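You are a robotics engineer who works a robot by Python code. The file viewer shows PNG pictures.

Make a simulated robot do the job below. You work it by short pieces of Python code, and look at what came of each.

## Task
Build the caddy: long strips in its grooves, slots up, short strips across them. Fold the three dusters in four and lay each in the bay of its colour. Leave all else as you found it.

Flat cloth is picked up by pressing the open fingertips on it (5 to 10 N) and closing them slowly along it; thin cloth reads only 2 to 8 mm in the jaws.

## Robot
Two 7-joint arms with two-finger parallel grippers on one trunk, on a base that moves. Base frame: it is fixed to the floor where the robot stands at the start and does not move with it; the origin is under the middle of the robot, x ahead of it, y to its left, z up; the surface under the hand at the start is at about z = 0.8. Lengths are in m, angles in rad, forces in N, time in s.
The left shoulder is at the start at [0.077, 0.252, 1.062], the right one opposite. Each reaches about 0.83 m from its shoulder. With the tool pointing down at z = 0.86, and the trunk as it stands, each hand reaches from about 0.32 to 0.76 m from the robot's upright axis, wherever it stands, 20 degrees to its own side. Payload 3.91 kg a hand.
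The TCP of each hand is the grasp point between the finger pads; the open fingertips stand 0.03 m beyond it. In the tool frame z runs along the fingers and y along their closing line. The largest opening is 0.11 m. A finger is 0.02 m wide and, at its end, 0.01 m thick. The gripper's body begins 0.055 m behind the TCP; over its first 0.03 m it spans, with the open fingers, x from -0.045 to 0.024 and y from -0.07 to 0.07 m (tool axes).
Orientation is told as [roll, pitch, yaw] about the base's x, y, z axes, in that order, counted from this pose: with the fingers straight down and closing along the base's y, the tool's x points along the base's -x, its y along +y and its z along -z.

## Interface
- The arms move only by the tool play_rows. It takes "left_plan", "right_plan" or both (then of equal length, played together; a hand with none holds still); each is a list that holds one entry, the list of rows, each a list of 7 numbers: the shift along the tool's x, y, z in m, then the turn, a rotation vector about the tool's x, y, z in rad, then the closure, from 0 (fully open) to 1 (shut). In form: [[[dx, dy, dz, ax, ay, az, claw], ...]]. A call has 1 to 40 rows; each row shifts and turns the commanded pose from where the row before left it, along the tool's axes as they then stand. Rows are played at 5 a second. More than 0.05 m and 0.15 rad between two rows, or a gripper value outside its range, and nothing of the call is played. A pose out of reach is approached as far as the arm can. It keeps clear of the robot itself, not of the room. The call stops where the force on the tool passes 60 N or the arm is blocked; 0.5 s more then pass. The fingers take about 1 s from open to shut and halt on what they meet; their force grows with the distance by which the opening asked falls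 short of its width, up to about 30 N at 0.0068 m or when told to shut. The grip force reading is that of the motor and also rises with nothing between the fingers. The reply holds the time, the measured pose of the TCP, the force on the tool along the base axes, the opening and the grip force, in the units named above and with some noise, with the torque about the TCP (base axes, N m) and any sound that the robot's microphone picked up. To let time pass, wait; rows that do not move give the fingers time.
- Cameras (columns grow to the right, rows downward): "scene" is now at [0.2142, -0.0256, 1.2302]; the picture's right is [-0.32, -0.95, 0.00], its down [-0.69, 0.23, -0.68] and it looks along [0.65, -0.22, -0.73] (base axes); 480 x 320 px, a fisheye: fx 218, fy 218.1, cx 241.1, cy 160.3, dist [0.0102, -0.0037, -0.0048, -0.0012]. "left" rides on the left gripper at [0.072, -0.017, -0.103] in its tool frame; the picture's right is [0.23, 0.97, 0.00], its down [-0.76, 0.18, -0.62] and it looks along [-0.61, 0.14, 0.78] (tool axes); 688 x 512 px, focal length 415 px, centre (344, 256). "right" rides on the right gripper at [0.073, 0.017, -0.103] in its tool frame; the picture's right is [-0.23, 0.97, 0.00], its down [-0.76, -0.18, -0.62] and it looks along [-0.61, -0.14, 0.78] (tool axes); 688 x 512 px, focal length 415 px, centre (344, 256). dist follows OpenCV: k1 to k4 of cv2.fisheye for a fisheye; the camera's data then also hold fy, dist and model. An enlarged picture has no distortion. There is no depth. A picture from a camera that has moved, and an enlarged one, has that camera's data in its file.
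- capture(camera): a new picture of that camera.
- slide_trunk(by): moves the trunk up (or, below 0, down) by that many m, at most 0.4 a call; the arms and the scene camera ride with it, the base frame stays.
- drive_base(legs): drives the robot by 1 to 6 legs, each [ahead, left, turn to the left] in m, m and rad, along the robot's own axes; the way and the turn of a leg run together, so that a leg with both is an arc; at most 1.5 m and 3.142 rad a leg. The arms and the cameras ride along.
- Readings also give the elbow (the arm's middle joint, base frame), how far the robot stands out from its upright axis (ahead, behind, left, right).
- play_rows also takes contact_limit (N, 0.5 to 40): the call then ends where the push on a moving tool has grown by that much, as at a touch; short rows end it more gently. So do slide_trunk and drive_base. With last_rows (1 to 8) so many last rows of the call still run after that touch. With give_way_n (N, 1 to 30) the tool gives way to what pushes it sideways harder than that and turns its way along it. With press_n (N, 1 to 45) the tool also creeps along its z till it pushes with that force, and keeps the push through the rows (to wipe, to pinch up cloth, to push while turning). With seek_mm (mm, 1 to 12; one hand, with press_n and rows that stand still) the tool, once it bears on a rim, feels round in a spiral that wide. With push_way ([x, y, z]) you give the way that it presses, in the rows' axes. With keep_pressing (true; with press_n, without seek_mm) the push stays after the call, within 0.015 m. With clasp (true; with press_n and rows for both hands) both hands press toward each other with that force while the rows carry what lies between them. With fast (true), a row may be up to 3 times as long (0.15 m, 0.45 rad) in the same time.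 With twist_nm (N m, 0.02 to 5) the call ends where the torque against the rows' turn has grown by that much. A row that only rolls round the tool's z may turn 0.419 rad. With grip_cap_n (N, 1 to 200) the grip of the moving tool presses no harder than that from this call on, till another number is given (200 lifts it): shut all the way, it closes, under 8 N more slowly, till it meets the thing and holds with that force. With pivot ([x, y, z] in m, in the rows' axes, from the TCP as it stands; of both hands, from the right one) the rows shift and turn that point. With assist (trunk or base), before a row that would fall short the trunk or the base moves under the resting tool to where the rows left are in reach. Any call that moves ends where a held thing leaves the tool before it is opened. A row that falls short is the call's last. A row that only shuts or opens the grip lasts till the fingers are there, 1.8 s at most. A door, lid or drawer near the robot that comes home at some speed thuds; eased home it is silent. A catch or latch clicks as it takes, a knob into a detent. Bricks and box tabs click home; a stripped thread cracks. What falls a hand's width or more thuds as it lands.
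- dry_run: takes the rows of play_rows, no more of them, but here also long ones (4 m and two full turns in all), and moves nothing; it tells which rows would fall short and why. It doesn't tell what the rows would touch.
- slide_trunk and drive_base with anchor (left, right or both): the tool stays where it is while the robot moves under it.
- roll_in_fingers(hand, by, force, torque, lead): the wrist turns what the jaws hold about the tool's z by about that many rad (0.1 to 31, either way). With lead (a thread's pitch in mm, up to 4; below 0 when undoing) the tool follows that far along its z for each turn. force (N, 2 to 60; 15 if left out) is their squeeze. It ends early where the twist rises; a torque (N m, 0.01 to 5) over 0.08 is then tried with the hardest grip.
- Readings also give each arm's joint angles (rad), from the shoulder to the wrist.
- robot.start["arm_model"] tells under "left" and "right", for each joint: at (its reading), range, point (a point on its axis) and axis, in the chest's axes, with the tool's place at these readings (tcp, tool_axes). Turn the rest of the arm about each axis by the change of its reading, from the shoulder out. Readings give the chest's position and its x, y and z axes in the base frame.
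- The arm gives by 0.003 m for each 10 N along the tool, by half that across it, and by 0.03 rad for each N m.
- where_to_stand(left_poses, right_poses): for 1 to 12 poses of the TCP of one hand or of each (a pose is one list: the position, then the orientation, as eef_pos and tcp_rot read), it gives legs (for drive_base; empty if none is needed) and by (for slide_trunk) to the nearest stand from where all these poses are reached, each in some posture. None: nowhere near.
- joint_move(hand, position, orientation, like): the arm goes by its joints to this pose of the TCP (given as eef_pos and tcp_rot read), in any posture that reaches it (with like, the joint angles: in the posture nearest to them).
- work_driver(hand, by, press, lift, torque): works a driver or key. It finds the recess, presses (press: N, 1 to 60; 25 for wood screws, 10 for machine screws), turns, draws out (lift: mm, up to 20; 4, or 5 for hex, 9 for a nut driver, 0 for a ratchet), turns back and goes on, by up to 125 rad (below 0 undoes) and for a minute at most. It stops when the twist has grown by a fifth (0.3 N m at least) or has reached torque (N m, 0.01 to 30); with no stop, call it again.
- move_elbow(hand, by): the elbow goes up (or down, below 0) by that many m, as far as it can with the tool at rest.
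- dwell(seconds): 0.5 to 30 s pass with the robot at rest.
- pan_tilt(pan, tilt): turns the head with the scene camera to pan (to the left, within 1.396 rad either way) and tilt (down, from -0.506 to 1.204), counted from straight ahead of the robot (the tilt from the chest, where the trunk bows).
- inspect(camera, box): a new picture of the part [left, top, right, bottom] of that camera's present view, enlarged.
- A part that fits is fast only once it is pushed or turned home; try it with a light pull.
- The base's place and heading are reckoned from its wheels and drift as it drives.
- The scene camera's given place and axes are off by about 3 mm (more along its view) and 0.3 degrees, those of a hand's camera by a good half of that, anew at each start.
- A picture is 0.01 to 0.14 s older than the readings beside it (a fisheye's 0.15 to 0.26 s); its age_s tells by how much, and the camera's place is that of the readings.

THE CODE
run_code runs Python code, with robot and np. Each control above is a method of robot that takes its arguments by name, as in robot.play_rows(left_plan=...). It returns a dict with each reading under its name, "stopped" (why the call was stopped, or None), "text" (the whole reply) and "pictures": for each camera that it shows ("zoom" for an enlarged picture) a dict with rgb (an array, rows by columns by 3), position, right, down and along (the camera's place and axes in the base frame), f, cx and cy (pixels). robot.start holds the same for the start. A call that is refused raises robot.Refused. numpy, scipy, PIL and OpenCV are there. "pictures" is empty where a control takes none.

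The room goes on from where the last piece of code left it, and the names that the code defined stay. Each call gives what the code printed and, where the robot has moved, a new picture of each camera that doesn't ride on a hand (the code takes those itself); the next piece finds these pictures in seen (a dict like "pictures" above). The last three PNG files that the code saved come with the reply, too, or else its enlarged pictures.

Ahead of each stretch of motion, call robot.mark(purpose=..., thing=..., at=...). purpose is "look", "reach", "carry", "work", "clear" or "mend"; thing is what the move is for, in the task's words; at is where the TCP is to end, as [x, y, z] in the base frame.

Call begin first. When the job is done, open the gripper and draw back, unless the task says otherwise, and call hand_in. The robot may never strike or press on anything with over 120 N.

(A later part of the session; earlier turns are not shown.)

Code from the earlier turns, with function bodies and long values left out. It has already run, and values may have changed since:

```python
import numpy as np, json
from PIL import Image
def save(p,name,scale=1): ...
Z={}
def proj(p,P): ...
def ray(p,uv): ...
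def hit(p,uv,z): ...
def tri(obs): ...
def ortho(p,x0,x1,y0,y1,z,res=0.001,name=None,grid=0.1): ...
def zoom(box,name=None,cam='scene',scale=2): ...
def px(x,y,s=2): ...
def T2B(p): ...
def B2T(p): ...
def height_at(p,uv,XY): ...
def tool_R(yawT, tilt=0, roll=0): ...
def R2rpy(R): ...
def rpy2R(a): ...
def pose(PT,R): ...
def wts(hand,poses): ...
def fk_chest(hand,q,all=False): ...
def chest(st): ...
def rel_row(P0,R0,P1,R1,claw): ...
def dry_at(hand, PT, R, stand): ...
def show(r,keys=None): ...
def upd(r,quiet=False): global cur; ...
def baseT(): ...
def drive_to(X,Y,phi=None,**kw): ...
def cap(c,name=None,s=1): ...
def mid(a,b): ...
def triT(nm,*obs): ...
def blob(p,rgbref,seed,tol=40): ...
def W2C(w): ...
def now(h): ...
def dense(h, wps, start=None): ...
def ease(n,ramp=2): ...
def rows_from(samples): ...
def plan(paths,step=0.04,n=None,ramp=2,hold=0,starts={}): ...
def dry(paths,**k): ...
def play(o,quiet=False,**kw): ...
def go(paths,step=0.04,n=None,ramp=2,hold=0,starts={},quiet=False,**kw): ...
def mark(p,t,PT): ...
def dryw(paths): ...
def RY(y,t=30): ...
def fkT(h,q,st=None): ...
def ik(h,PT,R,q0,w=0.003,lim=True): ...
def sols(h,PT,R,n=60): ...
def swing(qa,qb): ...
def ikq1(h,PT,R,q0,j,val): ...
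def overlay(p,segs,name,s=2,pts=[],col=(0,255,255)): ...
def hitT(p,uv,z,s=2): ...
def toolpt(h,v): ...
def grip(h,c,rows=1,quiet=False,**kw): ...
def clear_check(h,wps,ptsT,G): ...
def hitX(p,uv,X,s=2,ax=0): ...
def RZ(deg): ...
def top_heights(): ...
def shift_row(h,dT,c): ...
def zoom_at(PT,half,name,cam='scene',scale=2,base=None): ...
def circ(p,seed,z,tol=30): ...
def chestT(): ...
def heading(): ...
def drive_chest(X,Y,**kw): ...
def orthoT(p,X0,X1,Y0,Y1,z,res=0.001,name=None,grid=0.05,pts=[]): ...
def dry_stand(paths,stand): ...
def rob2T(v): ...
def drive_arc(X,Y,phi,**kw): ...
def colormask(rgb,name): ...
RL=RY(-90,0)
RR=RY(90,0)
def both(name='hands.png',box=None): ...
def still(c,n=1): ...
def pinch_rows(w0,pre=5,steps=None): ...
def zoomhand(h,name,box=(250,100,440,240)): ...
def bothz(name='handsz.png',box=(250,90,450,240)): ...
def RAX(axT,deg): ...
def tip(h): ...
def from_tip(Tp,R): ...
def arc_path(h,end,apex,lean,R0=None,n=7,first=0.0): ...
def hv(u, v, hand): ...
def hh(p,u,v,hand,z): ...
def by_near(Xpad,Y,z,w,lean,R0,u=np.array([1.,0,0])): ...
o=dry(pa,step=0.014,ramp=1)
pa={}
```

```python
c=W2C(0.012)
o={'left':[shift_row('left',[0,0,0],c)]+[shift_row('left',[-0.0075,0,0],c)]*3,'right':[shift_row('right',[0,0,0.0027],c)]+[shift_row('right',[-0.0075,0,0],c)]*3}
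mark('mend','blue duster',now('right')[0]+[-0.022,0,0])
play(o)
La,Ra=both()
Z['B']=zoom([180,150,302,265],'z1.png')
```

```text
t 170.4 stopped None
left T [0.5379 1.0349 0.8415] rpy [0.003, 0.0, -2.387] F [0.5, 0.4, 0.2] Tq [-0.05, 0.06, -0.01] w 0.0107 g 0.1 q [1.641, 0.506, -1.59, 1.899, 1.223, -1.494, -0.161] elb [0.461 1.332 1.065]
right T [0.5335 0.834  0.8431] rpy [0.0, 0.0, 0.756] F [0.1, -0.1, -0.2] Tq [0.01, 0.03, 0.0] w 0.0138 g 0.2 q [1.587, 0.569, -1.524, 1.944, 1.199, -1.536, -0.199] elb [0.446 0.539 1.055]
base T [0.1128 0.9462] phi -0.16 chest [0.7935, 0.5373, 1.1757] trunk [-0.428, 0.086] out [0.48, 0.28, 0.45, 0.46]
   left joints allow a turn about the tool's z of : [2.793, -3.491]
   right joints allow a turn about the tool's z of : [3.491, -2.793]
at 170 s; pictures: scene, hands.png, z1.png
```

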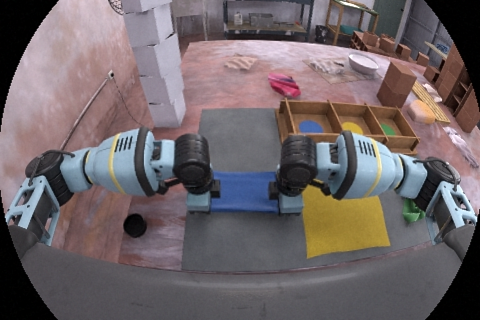

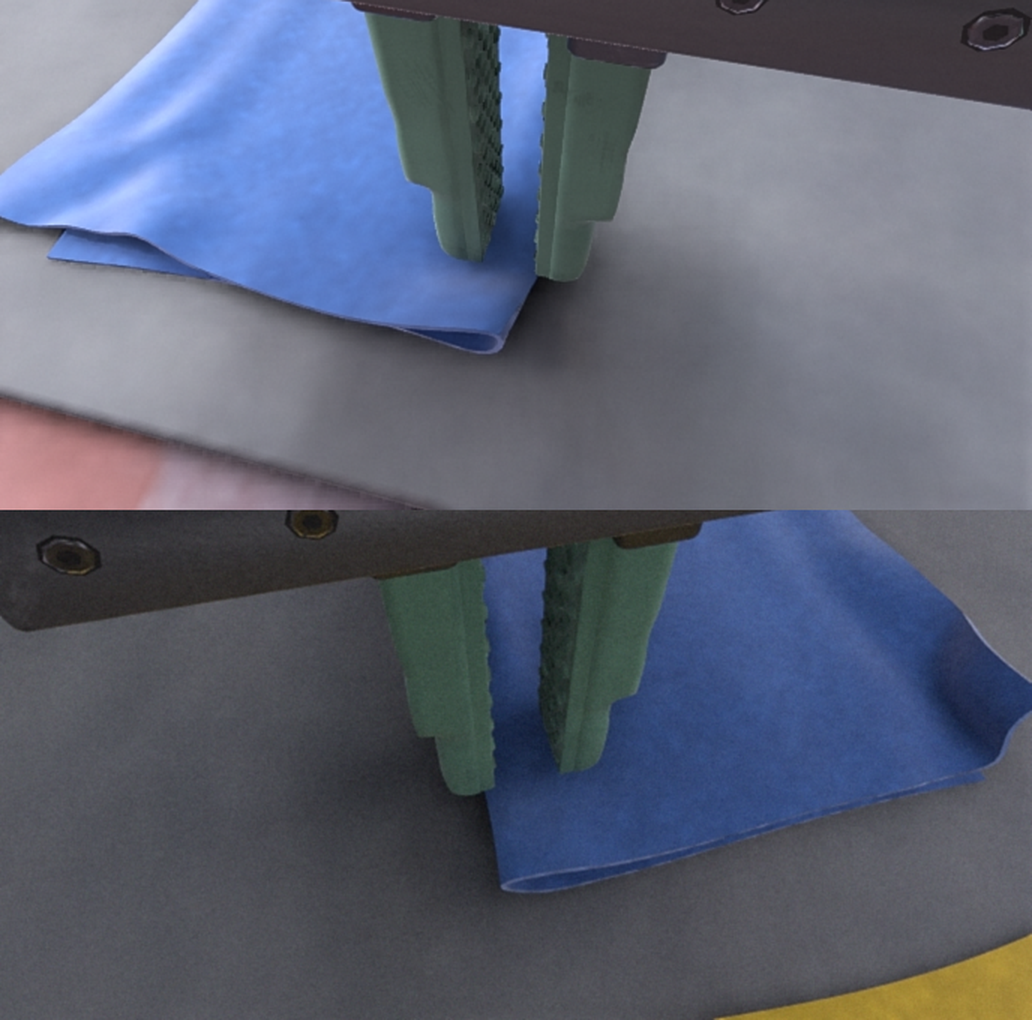

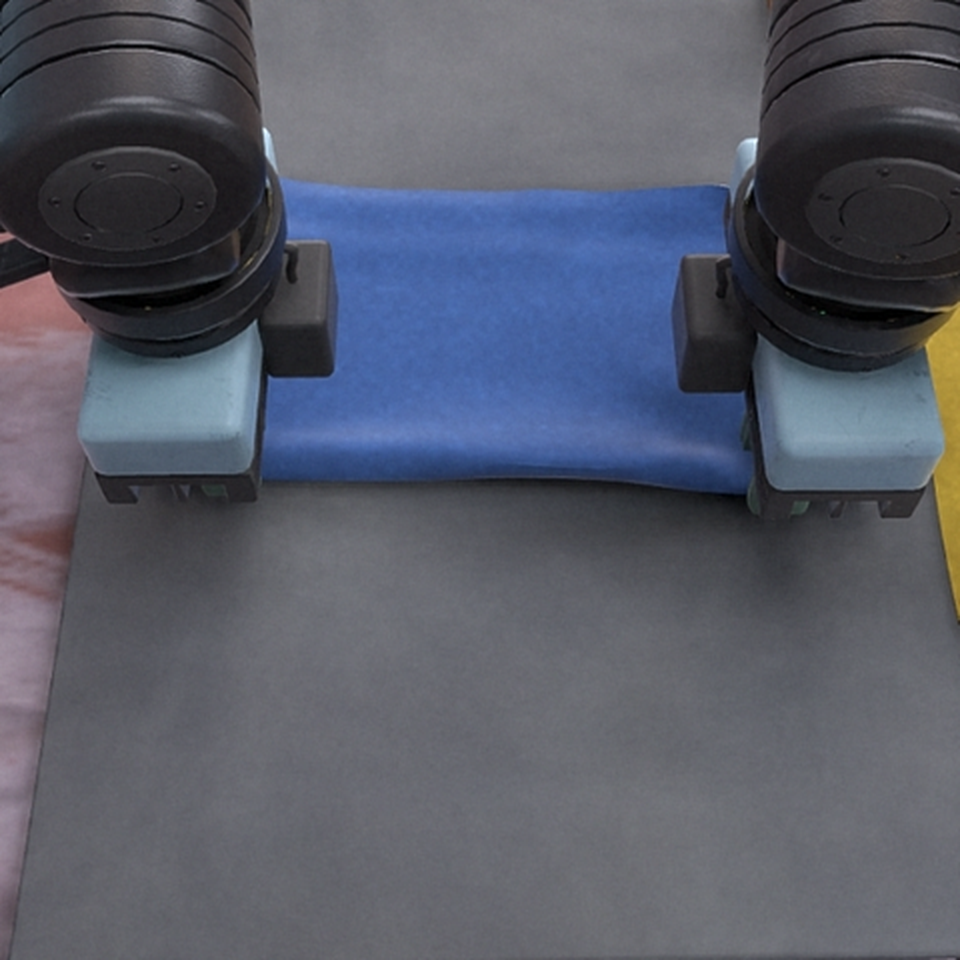

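```python
pa={}
for h,R0,z in [('left',RL,0.8415),('right',RR,0.8435)]:
    P,R=now(h); pa[h]=[(P+[0.003,0,0.011],R0,None),(P+[0.024,0,0.011],R0,None),([P[0]+0.028,P[1],z],R0,None)]
go(pa,step=0.016,ramp=1,quiet=True)
o={h:still(c,3)+[shift_row(h,[-dx/3,0,0],c)]*3 for h,dx in [('left',0.021),('right',0.018)]}
play(o,press_n=2.5)
La,Ra=both()
Z['B']=zoom([180,150,302,265],'z1.png')
```

```text
t 173.4 stopped None
left T [0.5446 1.0345 0.8386] rpy [0.003, -0.003, -2.377] F [0.4, -0.2, 3.3] Tq [-0.04, 0.05, -0.01] w 0.01 g 0.5 q [1.63, 0.501, -1.576, 1.871, 1.22, -1.492, -0.176] elb [0.461 1.33  1.062]
right T [0.5454 0.8347 0.839 ] rpy [-0.005, -0.002, 0.758] F [2.3, -2.3, 3.9] Tq [-0.02, -0.04, 0.0] w 0.0106 g 0.1 q [1.58, 0.555, -1.515, 1.897, 1.192, -1.529, -0.234] elb [0.446 0.543 1.052]
base T [0.1128 0.9462] phi -0.16 chest [0.7934, 0.5374, 1.1757] trunk [-0.428, 0.086] out [0.49, 0.28, 0.44, 0.46]
   left joints allow a turn about the tool's z of : [2.793, -3.491]
   right joints allow a turn about the tool's z of : [3.491, -2.793]
at 173 s; pictures: scene, hands.png, z1.png
```

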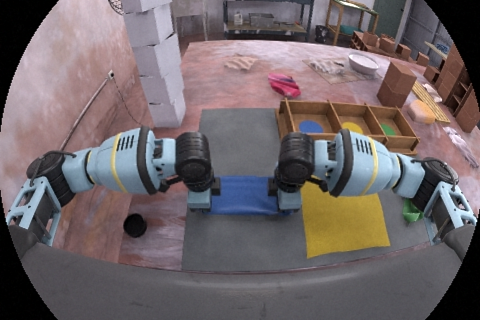

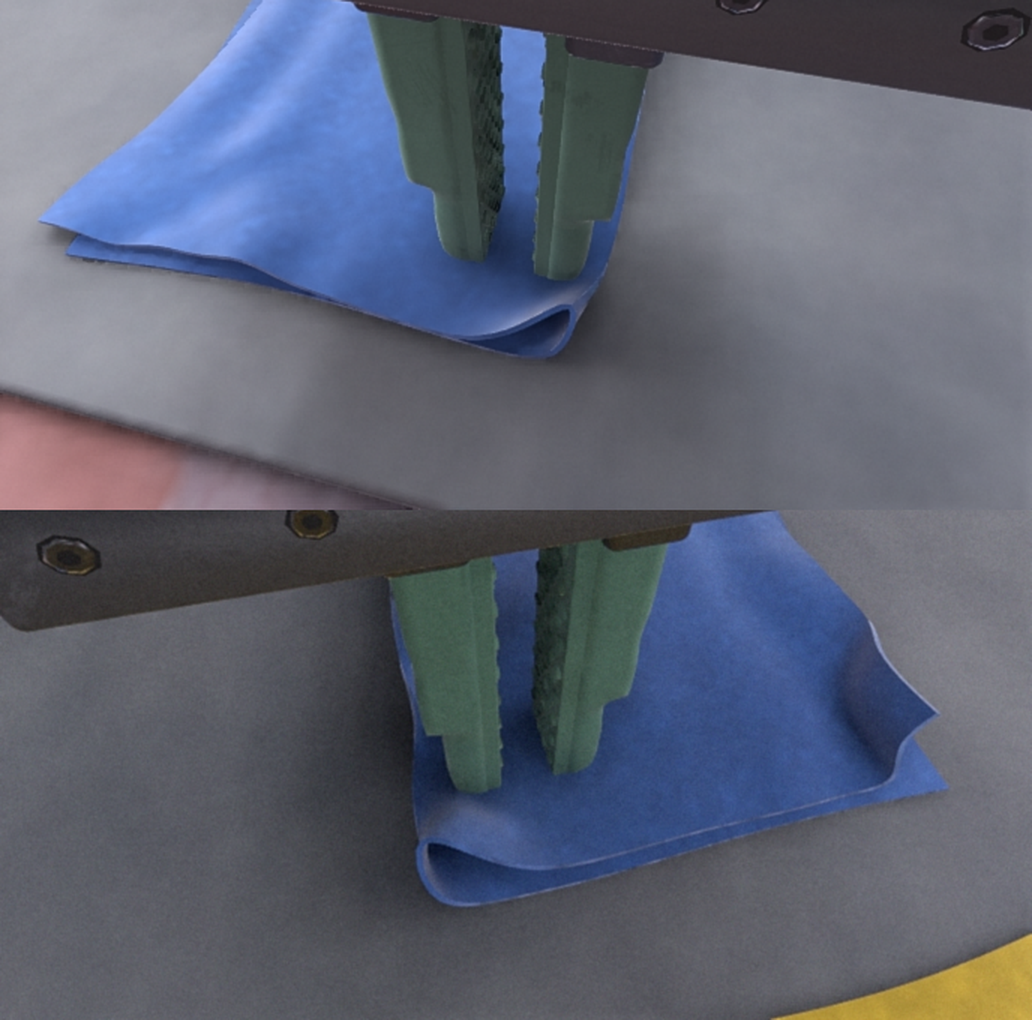

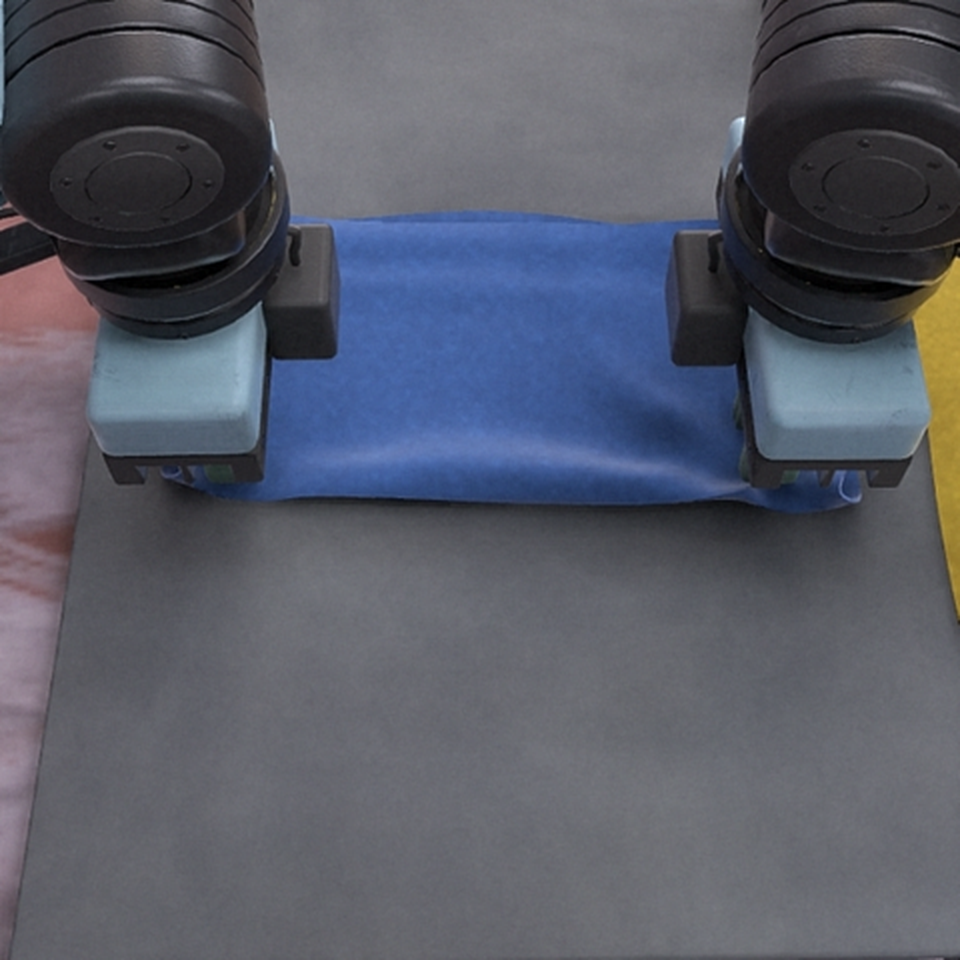

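```python
R0=RY(0,0)
PL,_=now('left'); PR,_=now('right')
pa={'left':[(PL+[0,0.005,0.035],RL,None),([0.54,1.23,0.97],RL,W2C(0.035))],
    'right':[(PR+[0,-0.002,0.035],RR,None),([0.565,0.80,0.905],RY(45,0),W2C(0.03)),([0.575,0.812,0.885],R0,W2C(0.04))]}
mark('reach','blue duster',[0.575,0.812,0.885])
o=dry(pa,step=0.042); play(o)
La,Ra=both()
Z['B']=zoom([180,150,302,265],'z1.png')
```

```text
rows 14
every row is in reach
t 176.7 stopped None
left T [0.5416 1.2309 0.9692] rpy [-0.004, -0.002, -2.386] F [0.1, 0.4, 0.2] Tq [-0.06, 0.0, -0.01] w 0.0339 g 0.1 q [1.791, 1.075, -1.368, 2.101, 1.513, -1.646, -0.555] elb [0.356 1.477 1.138]
right T [0.5739 0.8117 0.8836] rpy [0.0, 0.005, -0.808] F [0.0, -0.1, 0.0] Tq [0.0, 0.01, 0.01] w 0.0396 g 0.0 q [1.541, 0.579, -1.306, 1.864, 1.227, -1.686, 1.206] elb [0.44  0.535 1.049]
base T [0.1128 0.9462] phi -0.16 chest [0.7936, 0.5373, 1.1756] trunk [-0.428, 0.086] out [0.5, 0.28, 0.6, 0.48]
   left joints allow a turn about the tool's z of : [2.443, -3.491]
   right joints allow a turn about the tool's z of : [1.92, -4.189]
at 177 s; pictures: scene, hands.png, z1.png
```

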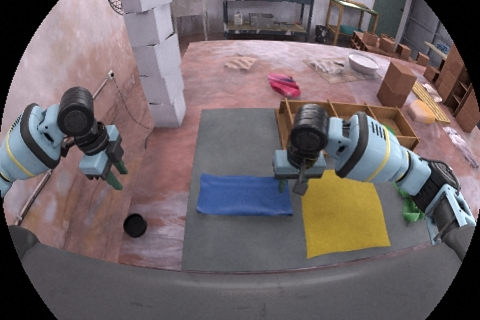

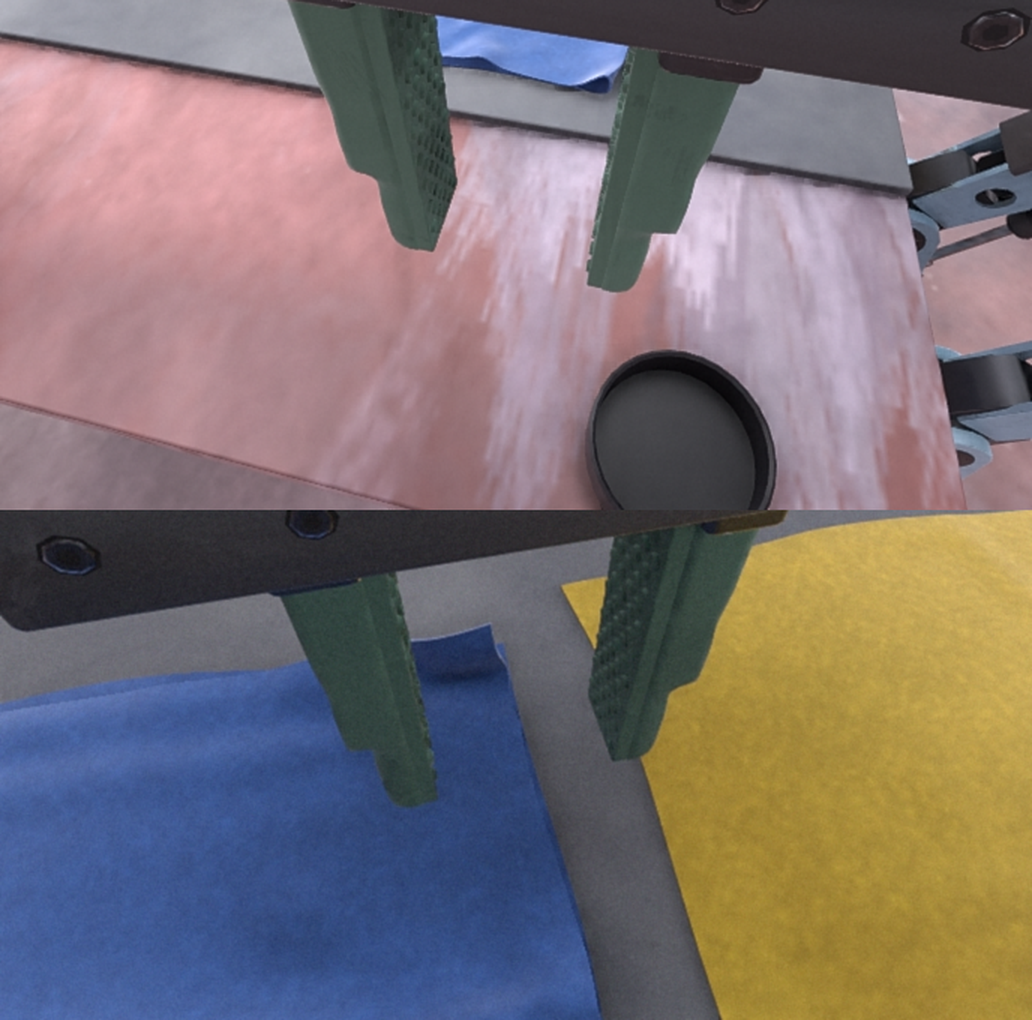

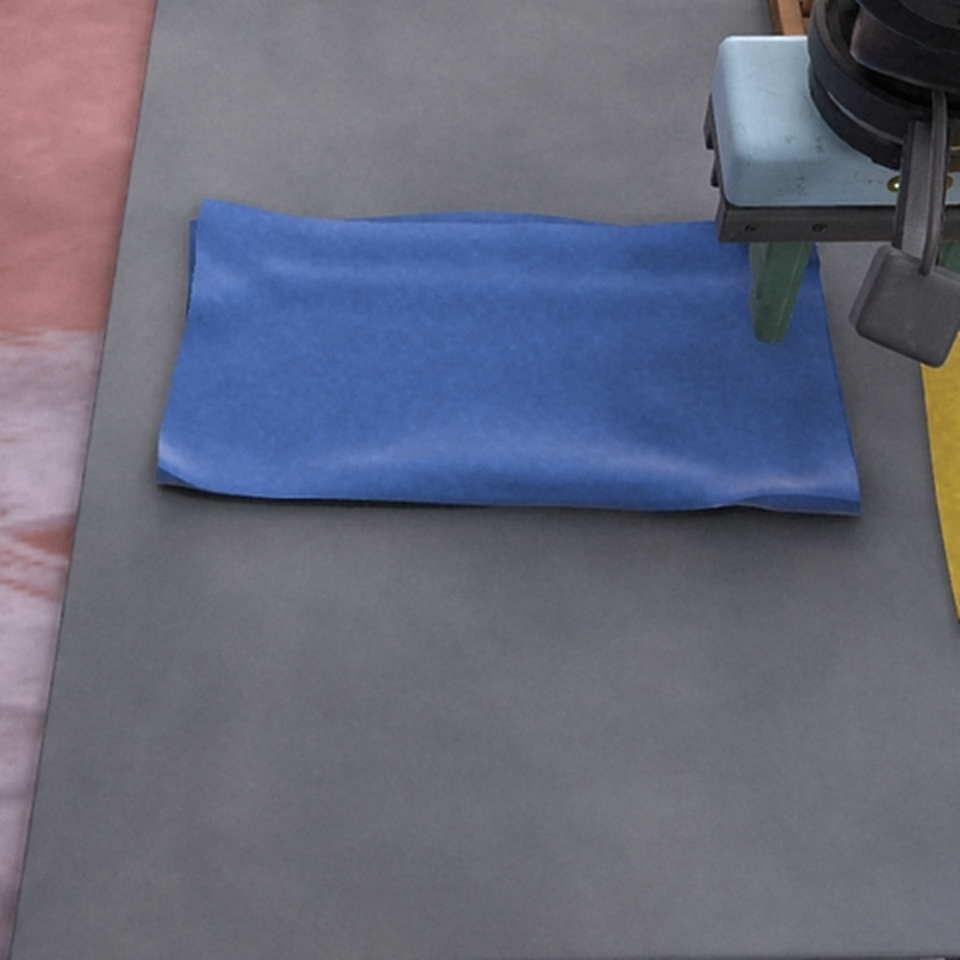

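```python
e=[hh(Ra,u,v,'right',0.811) for u,v in [(505,660),(545,800),(575,910),(600,1015)]]; print(np.array(e))
Ye=np.interp(0.577,[p[0] for p in e][::-1],[p[1] for p in e][::-1]); print(Ye)
def lean(u,deg,R): return RAX(np.cross([0,0,1],u),deg)@R
def edge_pinch(h,u,w0,F=7,pre=4,shift=True,dz=0.0):
    # u: unit vector from the outer finger toward the inner one
    rows=[shift_row(h,[0,0,dz],W2C(w0))]+still(W2C(w0),pre-1); w=w0
    while w>0.0135:
        w-=0.006; rows.append(shift_row(h,np.array(u)*(0.003 if shift else 0),W2C(w)))
    rows.append(shift_row(h,np.array(u)*((w-0.004)/2 if shift else 0),1.0)); rows+=still(1.0,1)
    return rows
Rp=lean([0,-1,0],2.5,R0)
Tp=np.array([0.577,Ye-0.0025+0.02,0.8135])
mark('reach','blue duster',from_tip(Tp,Rp))
go({'right':[(from_tip(Tp,Rp),Rp,None)]},step=0.02,ramp=1,quiet=True)
_,Rb=both('z2.png')
mark('work','blue duster',from_tip(Tp,Rp)+[0,0.018,-0.005])
play({'right':edge_pinch('right',[0,1,0],0.04,dz=-0.002)},press_n=7)
Ra=cap('right'); Z['h']=zoomhand('right',None,(220,40,480,235)); Image.fromarray(Z['h']['rgb'][::-1,::-1]).resize((1032,768)).save('z3.png')
Z['B']=zoom([180,150,302,265],'z1.png')
```

```text
[[0.6261 0.8042 0.811 ]
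 [0.573  0.8036 0.811 ]
 [0.5413 0.8036 0.811 ]
 [0.5167 0.8044 0.811 ]]
0.8036201095952646
t 180.3 stopped None
left T [0.5409 1.23   0.9693] rpy [-0.004, 0.0, -2.386] F [0.0, 0.1, 0.0] Tq [-0.02, 0.0, 0.0] w 0.0339 g 0.0 q [1.792, 1.075, -1.368, 2.103, 1.513, -1.648, -0.552] elb [0.356 1.476 1.138]
right T [0.577  0.8364 0.8386] rpy [0.038, -0.005, -0.819] F [-2.4, -3.7, 6.9] Tq [-0.02, 0.07, 0.01] w 0.0087 g 20.9 q [1.484, 0.522, -1.354, 1.785, 1.148, -1.576, 1.208] elb [0.44  0.552 1.027]
base T [0.1128 0.9462] phi -0.16 chest [0.7931, 0.5372, 1.1752] trunk [-0.428, 0.086] out [0.51, 0.28, 0.6, 0.46]
   right joints allow a turn about the tool's z of : [2.094, -4.189]
at 180 s; pictures: scene, z2.png, z3.png, z1.png
```

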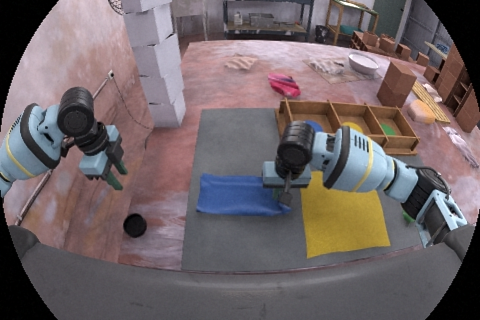

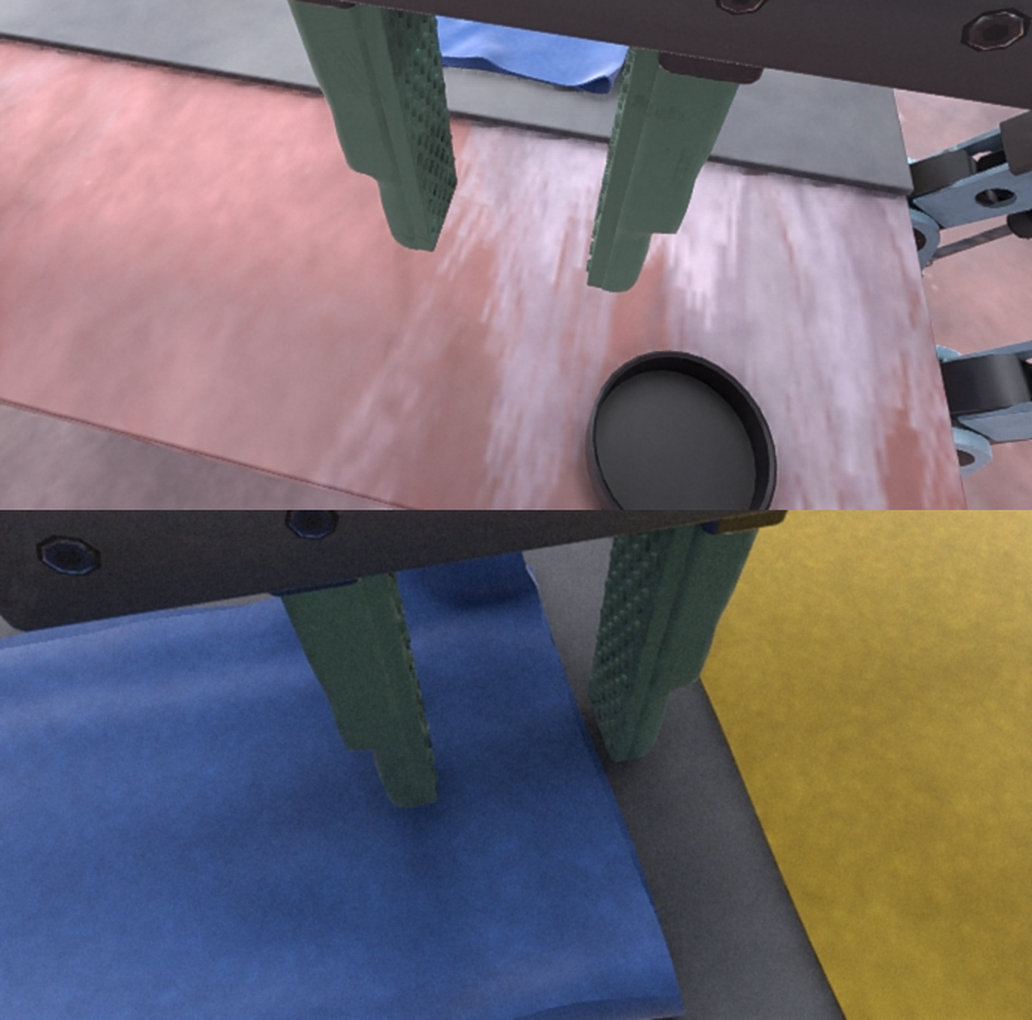

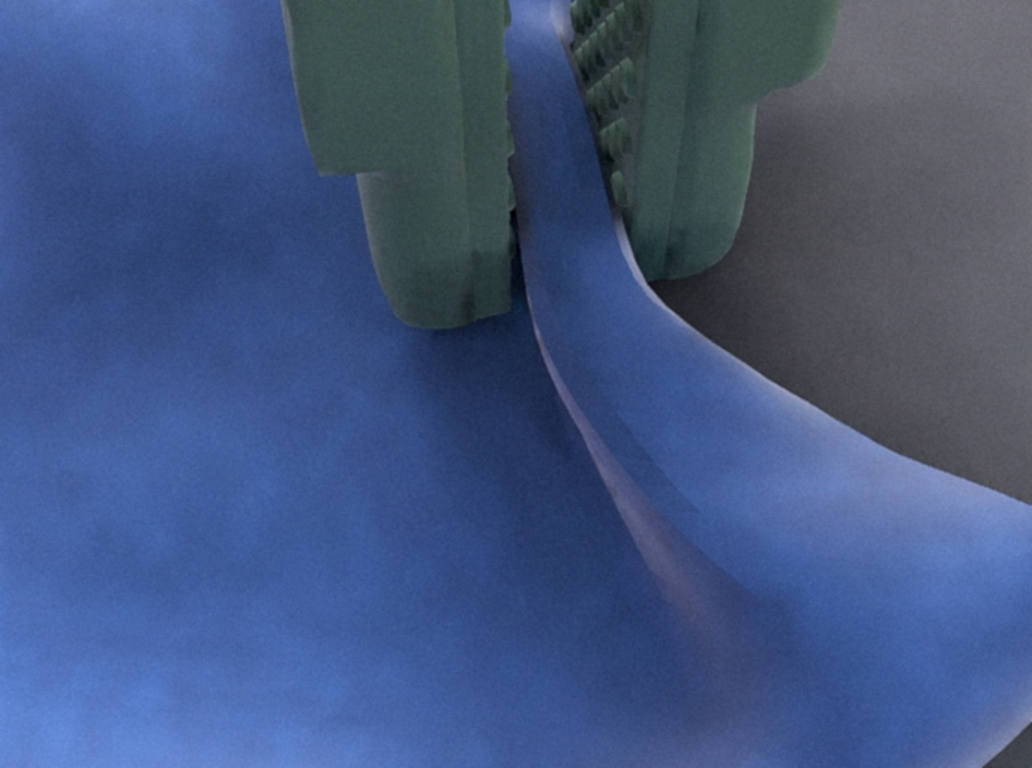

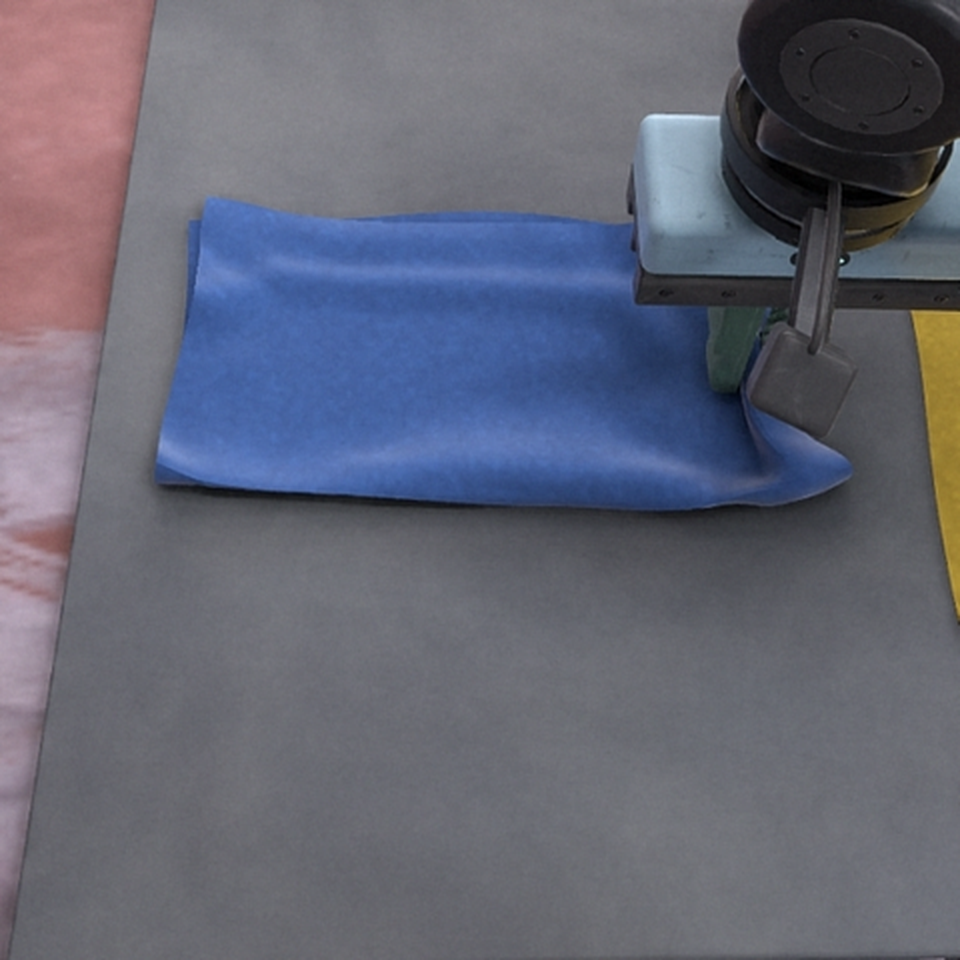

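```python
pa={'right':arc_path('right',[0.581,1.017,0.83],0.068,18,R0)}
o=dry(pa,step=0.018,hold=1)
mark('work','blue duster',pa['right'][-1][0])
play(o)
La,Ra=both()
Z['B']=zoom([180,150,302,265],'z1.png')
```

```text
rows 16
every row is in reach
t 183.8 stopped None
left T [0.5411 1.2302 0.9692] rpy [-0.004, 0.0, -2.386] F [0.2, 0.6, 0.2] Tq [-0.09, 0.03, 0.0] w 0.0339 g 0.0 q [1.789, 1.075, -1.368, 2.103, 1.511, -1.646, -0.553] elb [0.357 1.476 1.139]
right T [0.5807 1.028  0.8553] rpy [-0.311, 0.012, -0.817] F [-0.1, 0.0, -1.0] Tq [-0.04, 0.03, 0.0] w 0.008 g 19.1 q [1.695, -0.236, -1.606, 1.052, 1.241, -1.766, 1.304] elb [0.475 0.8   1.077]
base T [0.1128 0.9462] phi -0.16 chest [0.7935, 0.5373, 1.1759] trunk [-0.428, 0.086] out [0.51, 0.28, 0.6, 0.32]
   right joints allow a turn about the tool's z of : [1.745, -4.189]
at 184 s; pictures: scene, hands.png, z1.png
```

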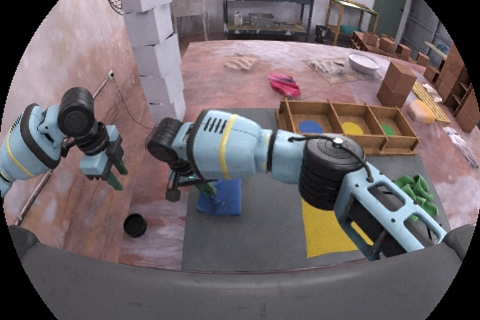

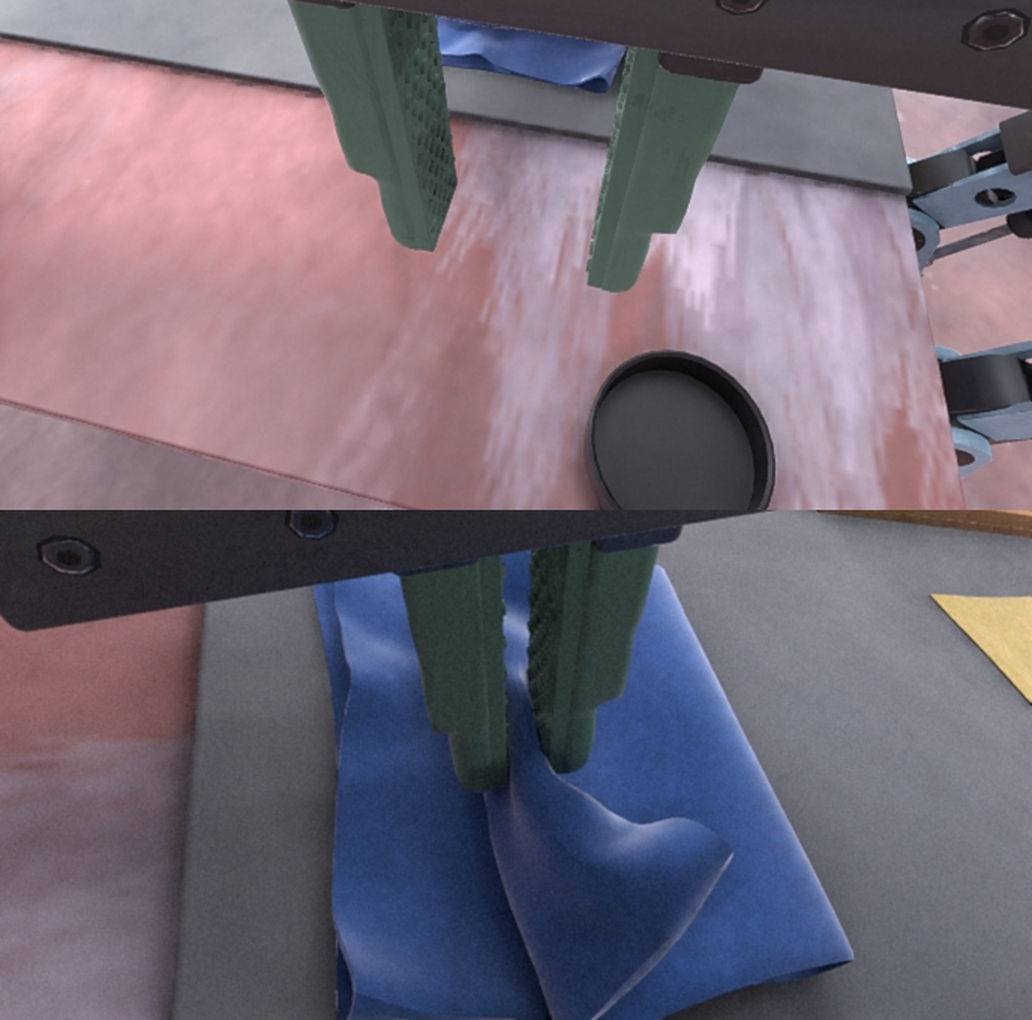

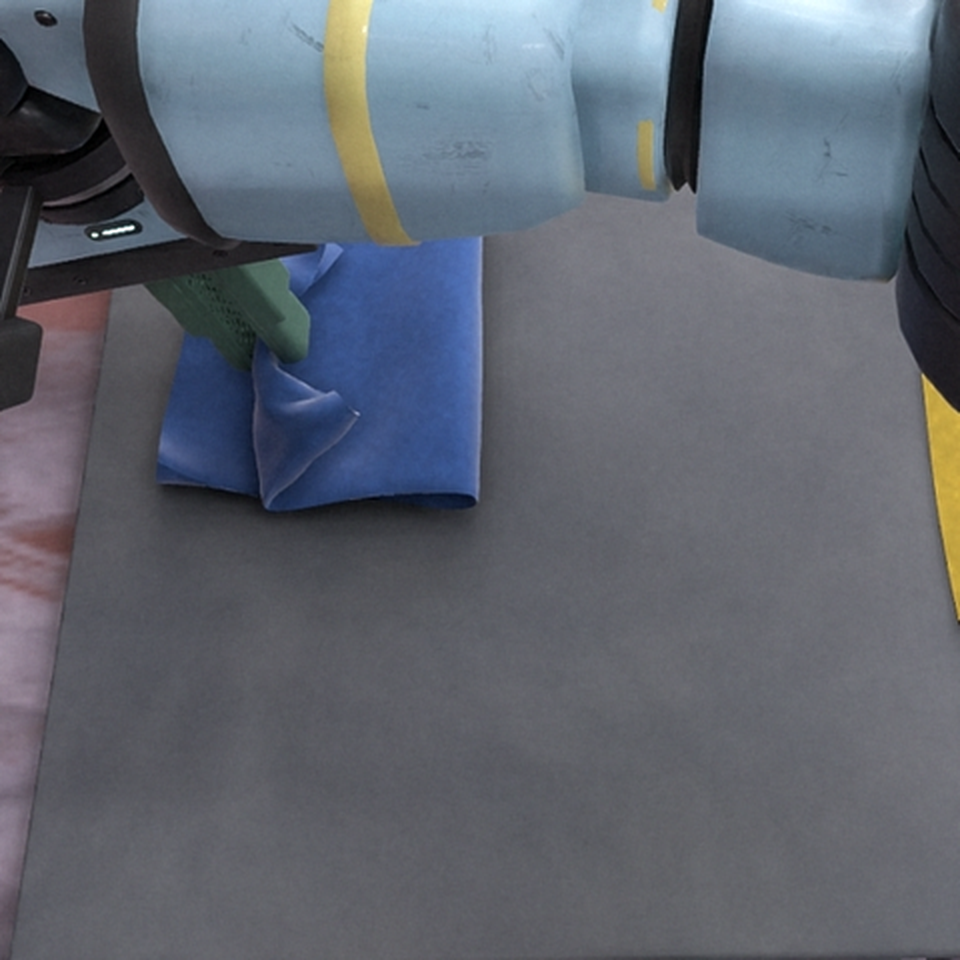

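```python
print('left edge',hh(Ra,333,890,'right',0.811),hh(Ra,318,610,'right',0.811),'fold',hh(Ra,853,958,'right',0.814),hh(Ra,665,570,'right',0.814))
print('scene',hitT(Z['B'],(158,484),0.811),hitT(Z['B'],(479,500),0.814),hitT(Z['B'],(483,250),0.814))
triT('near corner',(Ra,hv(732,855,'right')),(Z['B'],px(359,414)))
triT('hump',(Ra,hv(680,820,'right')),(Z['B'],px(333,391)))
print(tip('right'))
save(Ra,'z2.png',2)
```

```text
left edge [0.5539 1.0623 0.811 ] [0.6328 1.0624 0.811 ] fold [0.5198 0.9398 0.814 ] [0.6563 0.9349 0.814 ]
scene [0.5335 1.0628 0.811 ] [0.5256 0.9455 0.814 ] [0.6328 0.9437 0.814 ]
near corner [0.5411 0.988  0.8461] [array([-0.2,  7.3]), array([-0.7,  3.1])]
hump [0.5493 0.9975 0.847 ] [array([-0.1,  8. ]), array([-0.6,  3.4])]
[0.5804 1.0188 0.8267]
at 184 s; pictures: z2.png
```

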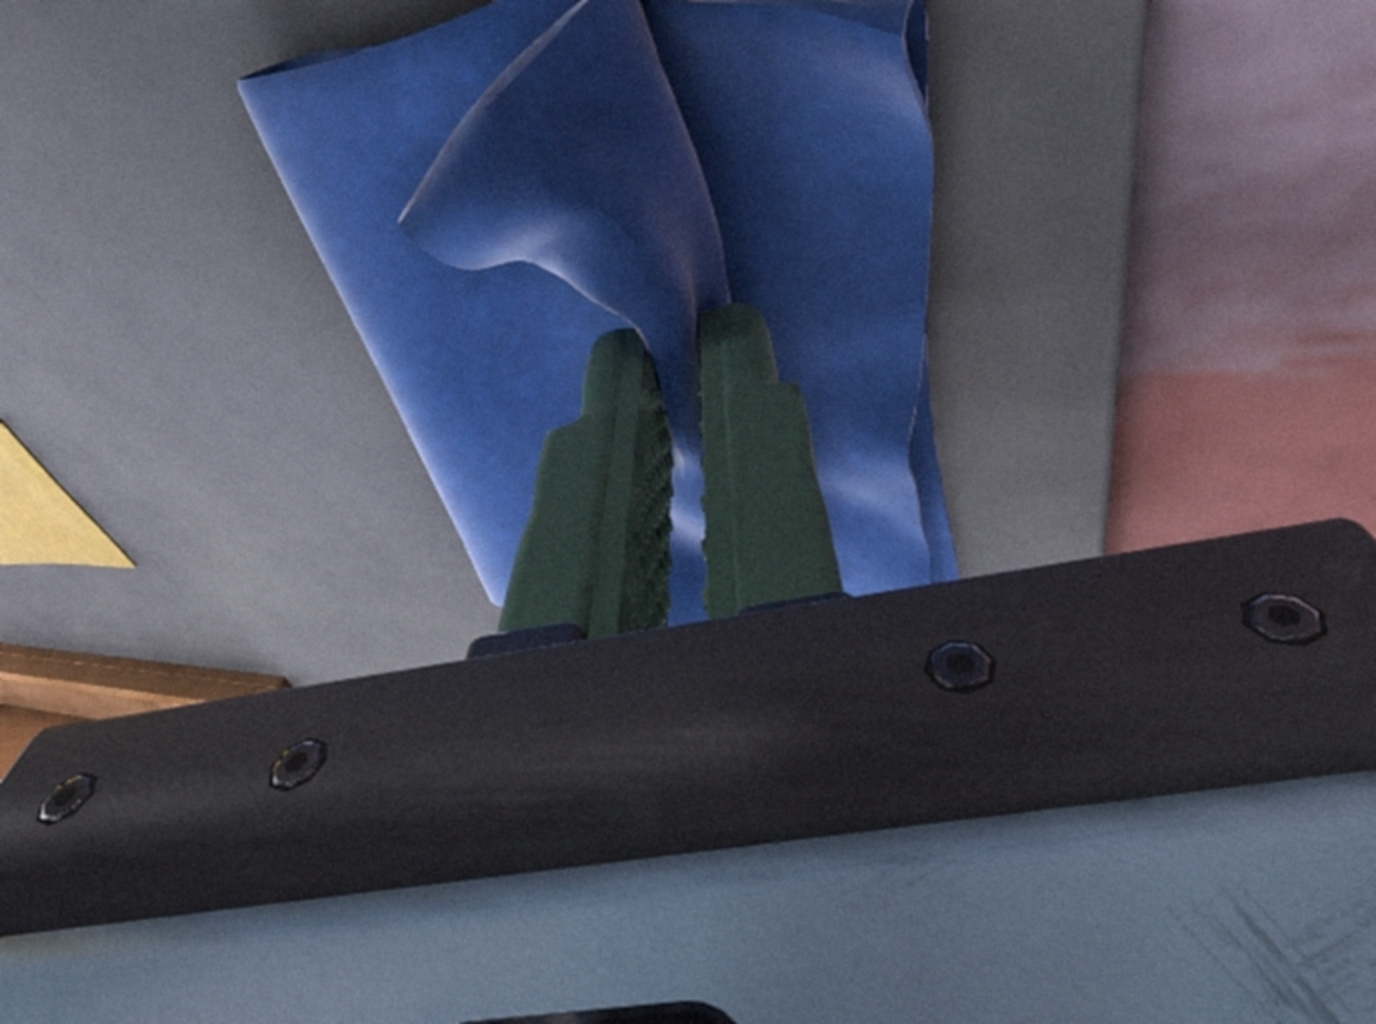

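```python
def by_pad(Ppad,w,lean_deg,R0,u):
    u=np.array(u,float); R=lean(u,lean_deg,R0); y=B2T(R[:,1]); y=y*np.sign(y@u)
    return (from_tip(np.array(Ppad,float)+y*w/2,R),R,W2C(w))
U=[0,1,0]
mark('clear','blue duster',now('right')[0])
w=[by_pad([0.5805,0.998,0.836],0.028,17,R0,U),by_pad([0.5805,0.98,0.834],0.06,8,R0,U)]
go({'right':w},step=0.012,ramp=1,hold=1)
La,Ra=both()
Z['B']=zoom([180,150,302,265],'z1.png')
```

```text
t 185.7 stopped None
left T [0.5411 1.2302 0.9692] rpy [-0.004, 0.0, -2.386] F [0.3, 0.7, 0.1] Tq [-0.11, 0.03, 0.0] w 0.0339 g 0.1 q [1.792, 1.075, -1.367, 2.103, 1.513, -1.648, -0.552] elb [0.356 1.476 1.138]
right T [0.58   1.0136 0.8598] rpy [-0.14, -0.007, -0.81] F [-0.1, -0.1, -0.4] Tq [0.01, 0.01, 0.0] w 0.0603 g 0.1 q [1.689, -0.07, -1.56, 1.292, 1.243, -1.656, 1.36] elb [0.487 0.746 1.072]
base T [0.1128 0.9462] phi -0.16 chest [0.7936, 0.5371, 1.1753] trunk [-0.428, 0.086] out [0.51, 0.28, 0.6, 0.31]
   right joints allow a turn about the tool's z of : [1.92, -4.363]
at 186 s; pictures: scene, hands.png, z1.png
```

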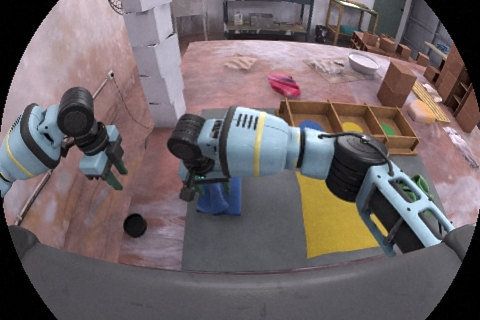

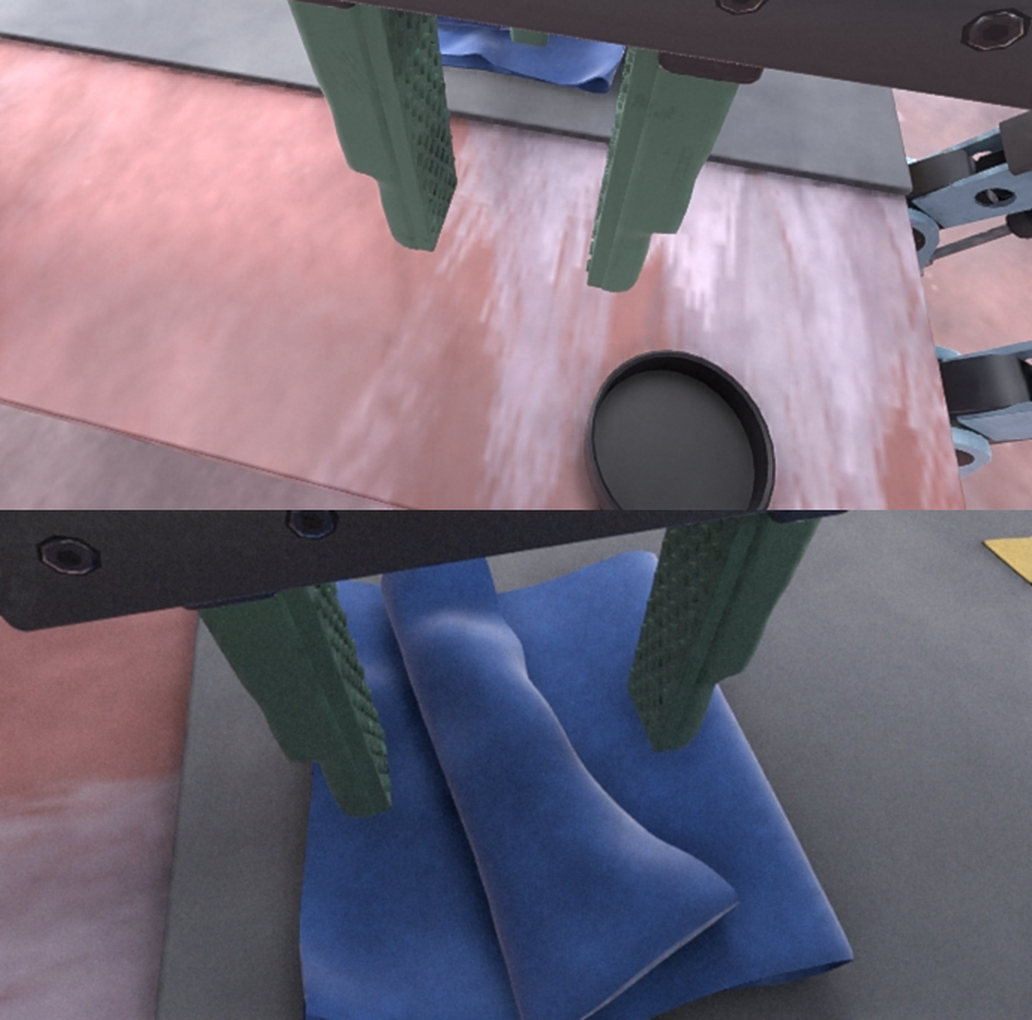

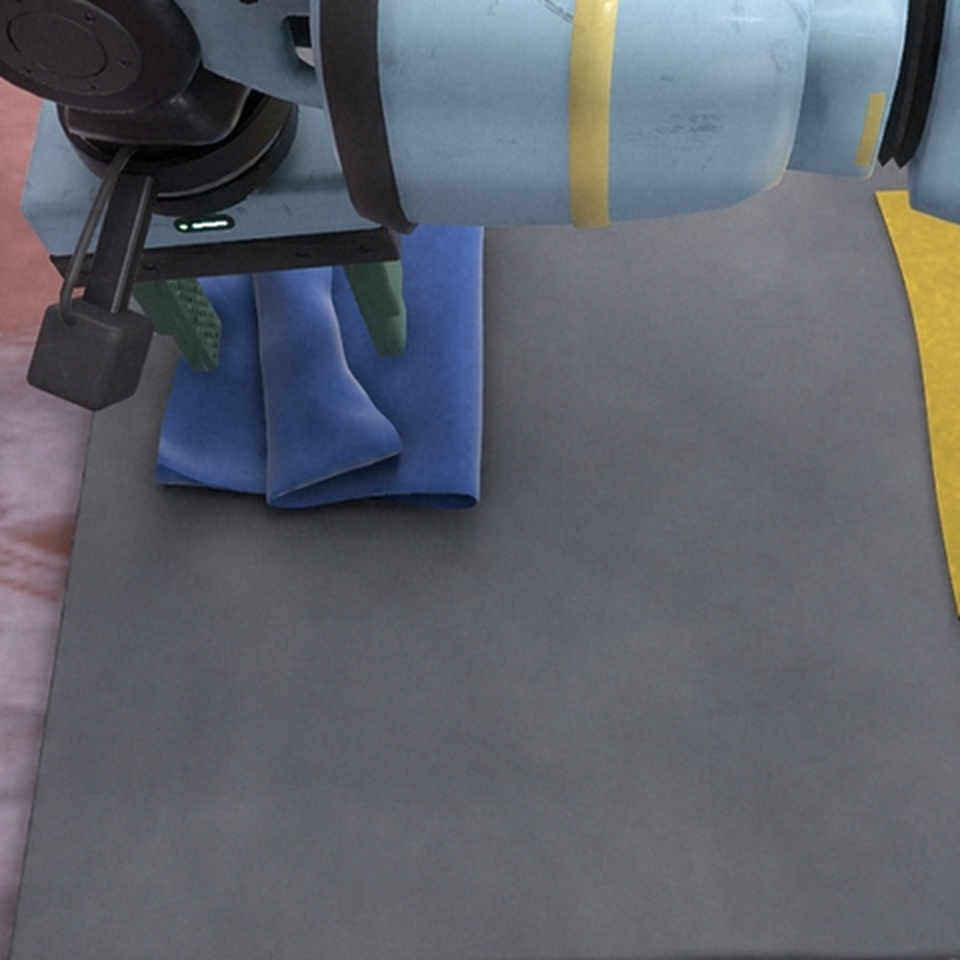

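```python
w=[by_pad([0.574,0.972,0.822],0.066,2,R0,U),by_pad([0.573,0.976,0.8148],0.066,0,R0,U),by_pad([0.573,1.005,0.8148],0.06,0,R0,U),by_pad([0.573,1.038,0.8155],0.05,0,R0,U)]
mark('work','blue duster',w[-1][0])
go({'right':w},step=0.012,ramp=1)
La,Ra=both()
Z['B']=zoom([180,150,302,265],'z1.png')
```

```text
t 188.2 stopped None
left T [0.5411 1.2302 0.9692] rpy [-0.004, 0.0, -2.388] F [0.2, 0.6, 0.1] Tq [-0.08, 0.03, 0.0] w 0.0339 g 0.0 q [1.792, 1.075, -1.367, 2.103, 1.513, -1.648, -0.552] elb [0.356 1.476 1.138]
right T [0.5739 1.0635 0.8459] rpy [-0.003, 0.007, -0.817] F [0.1, -0.2, -0.2] Tq [0.02, 0.02, 0.0] w 0.0493 g 0.1 q [1.628, -0.15, -1.515, 1.196, 1.21, -1.546, 1.34] elb [0.477 0.772 1.056]
base T [0.1128 0.9462] phi -0.16 chest [0.7936, 0.5372, 1.1753] trunk [-0.428, 0.086] out [0.5, 0.28, 0.6, 0.32]
   right joints allow a turn about the tool's z of : [1.745, -4.363]
at 188 s; pictures: scene, hands.png, z1.png
```

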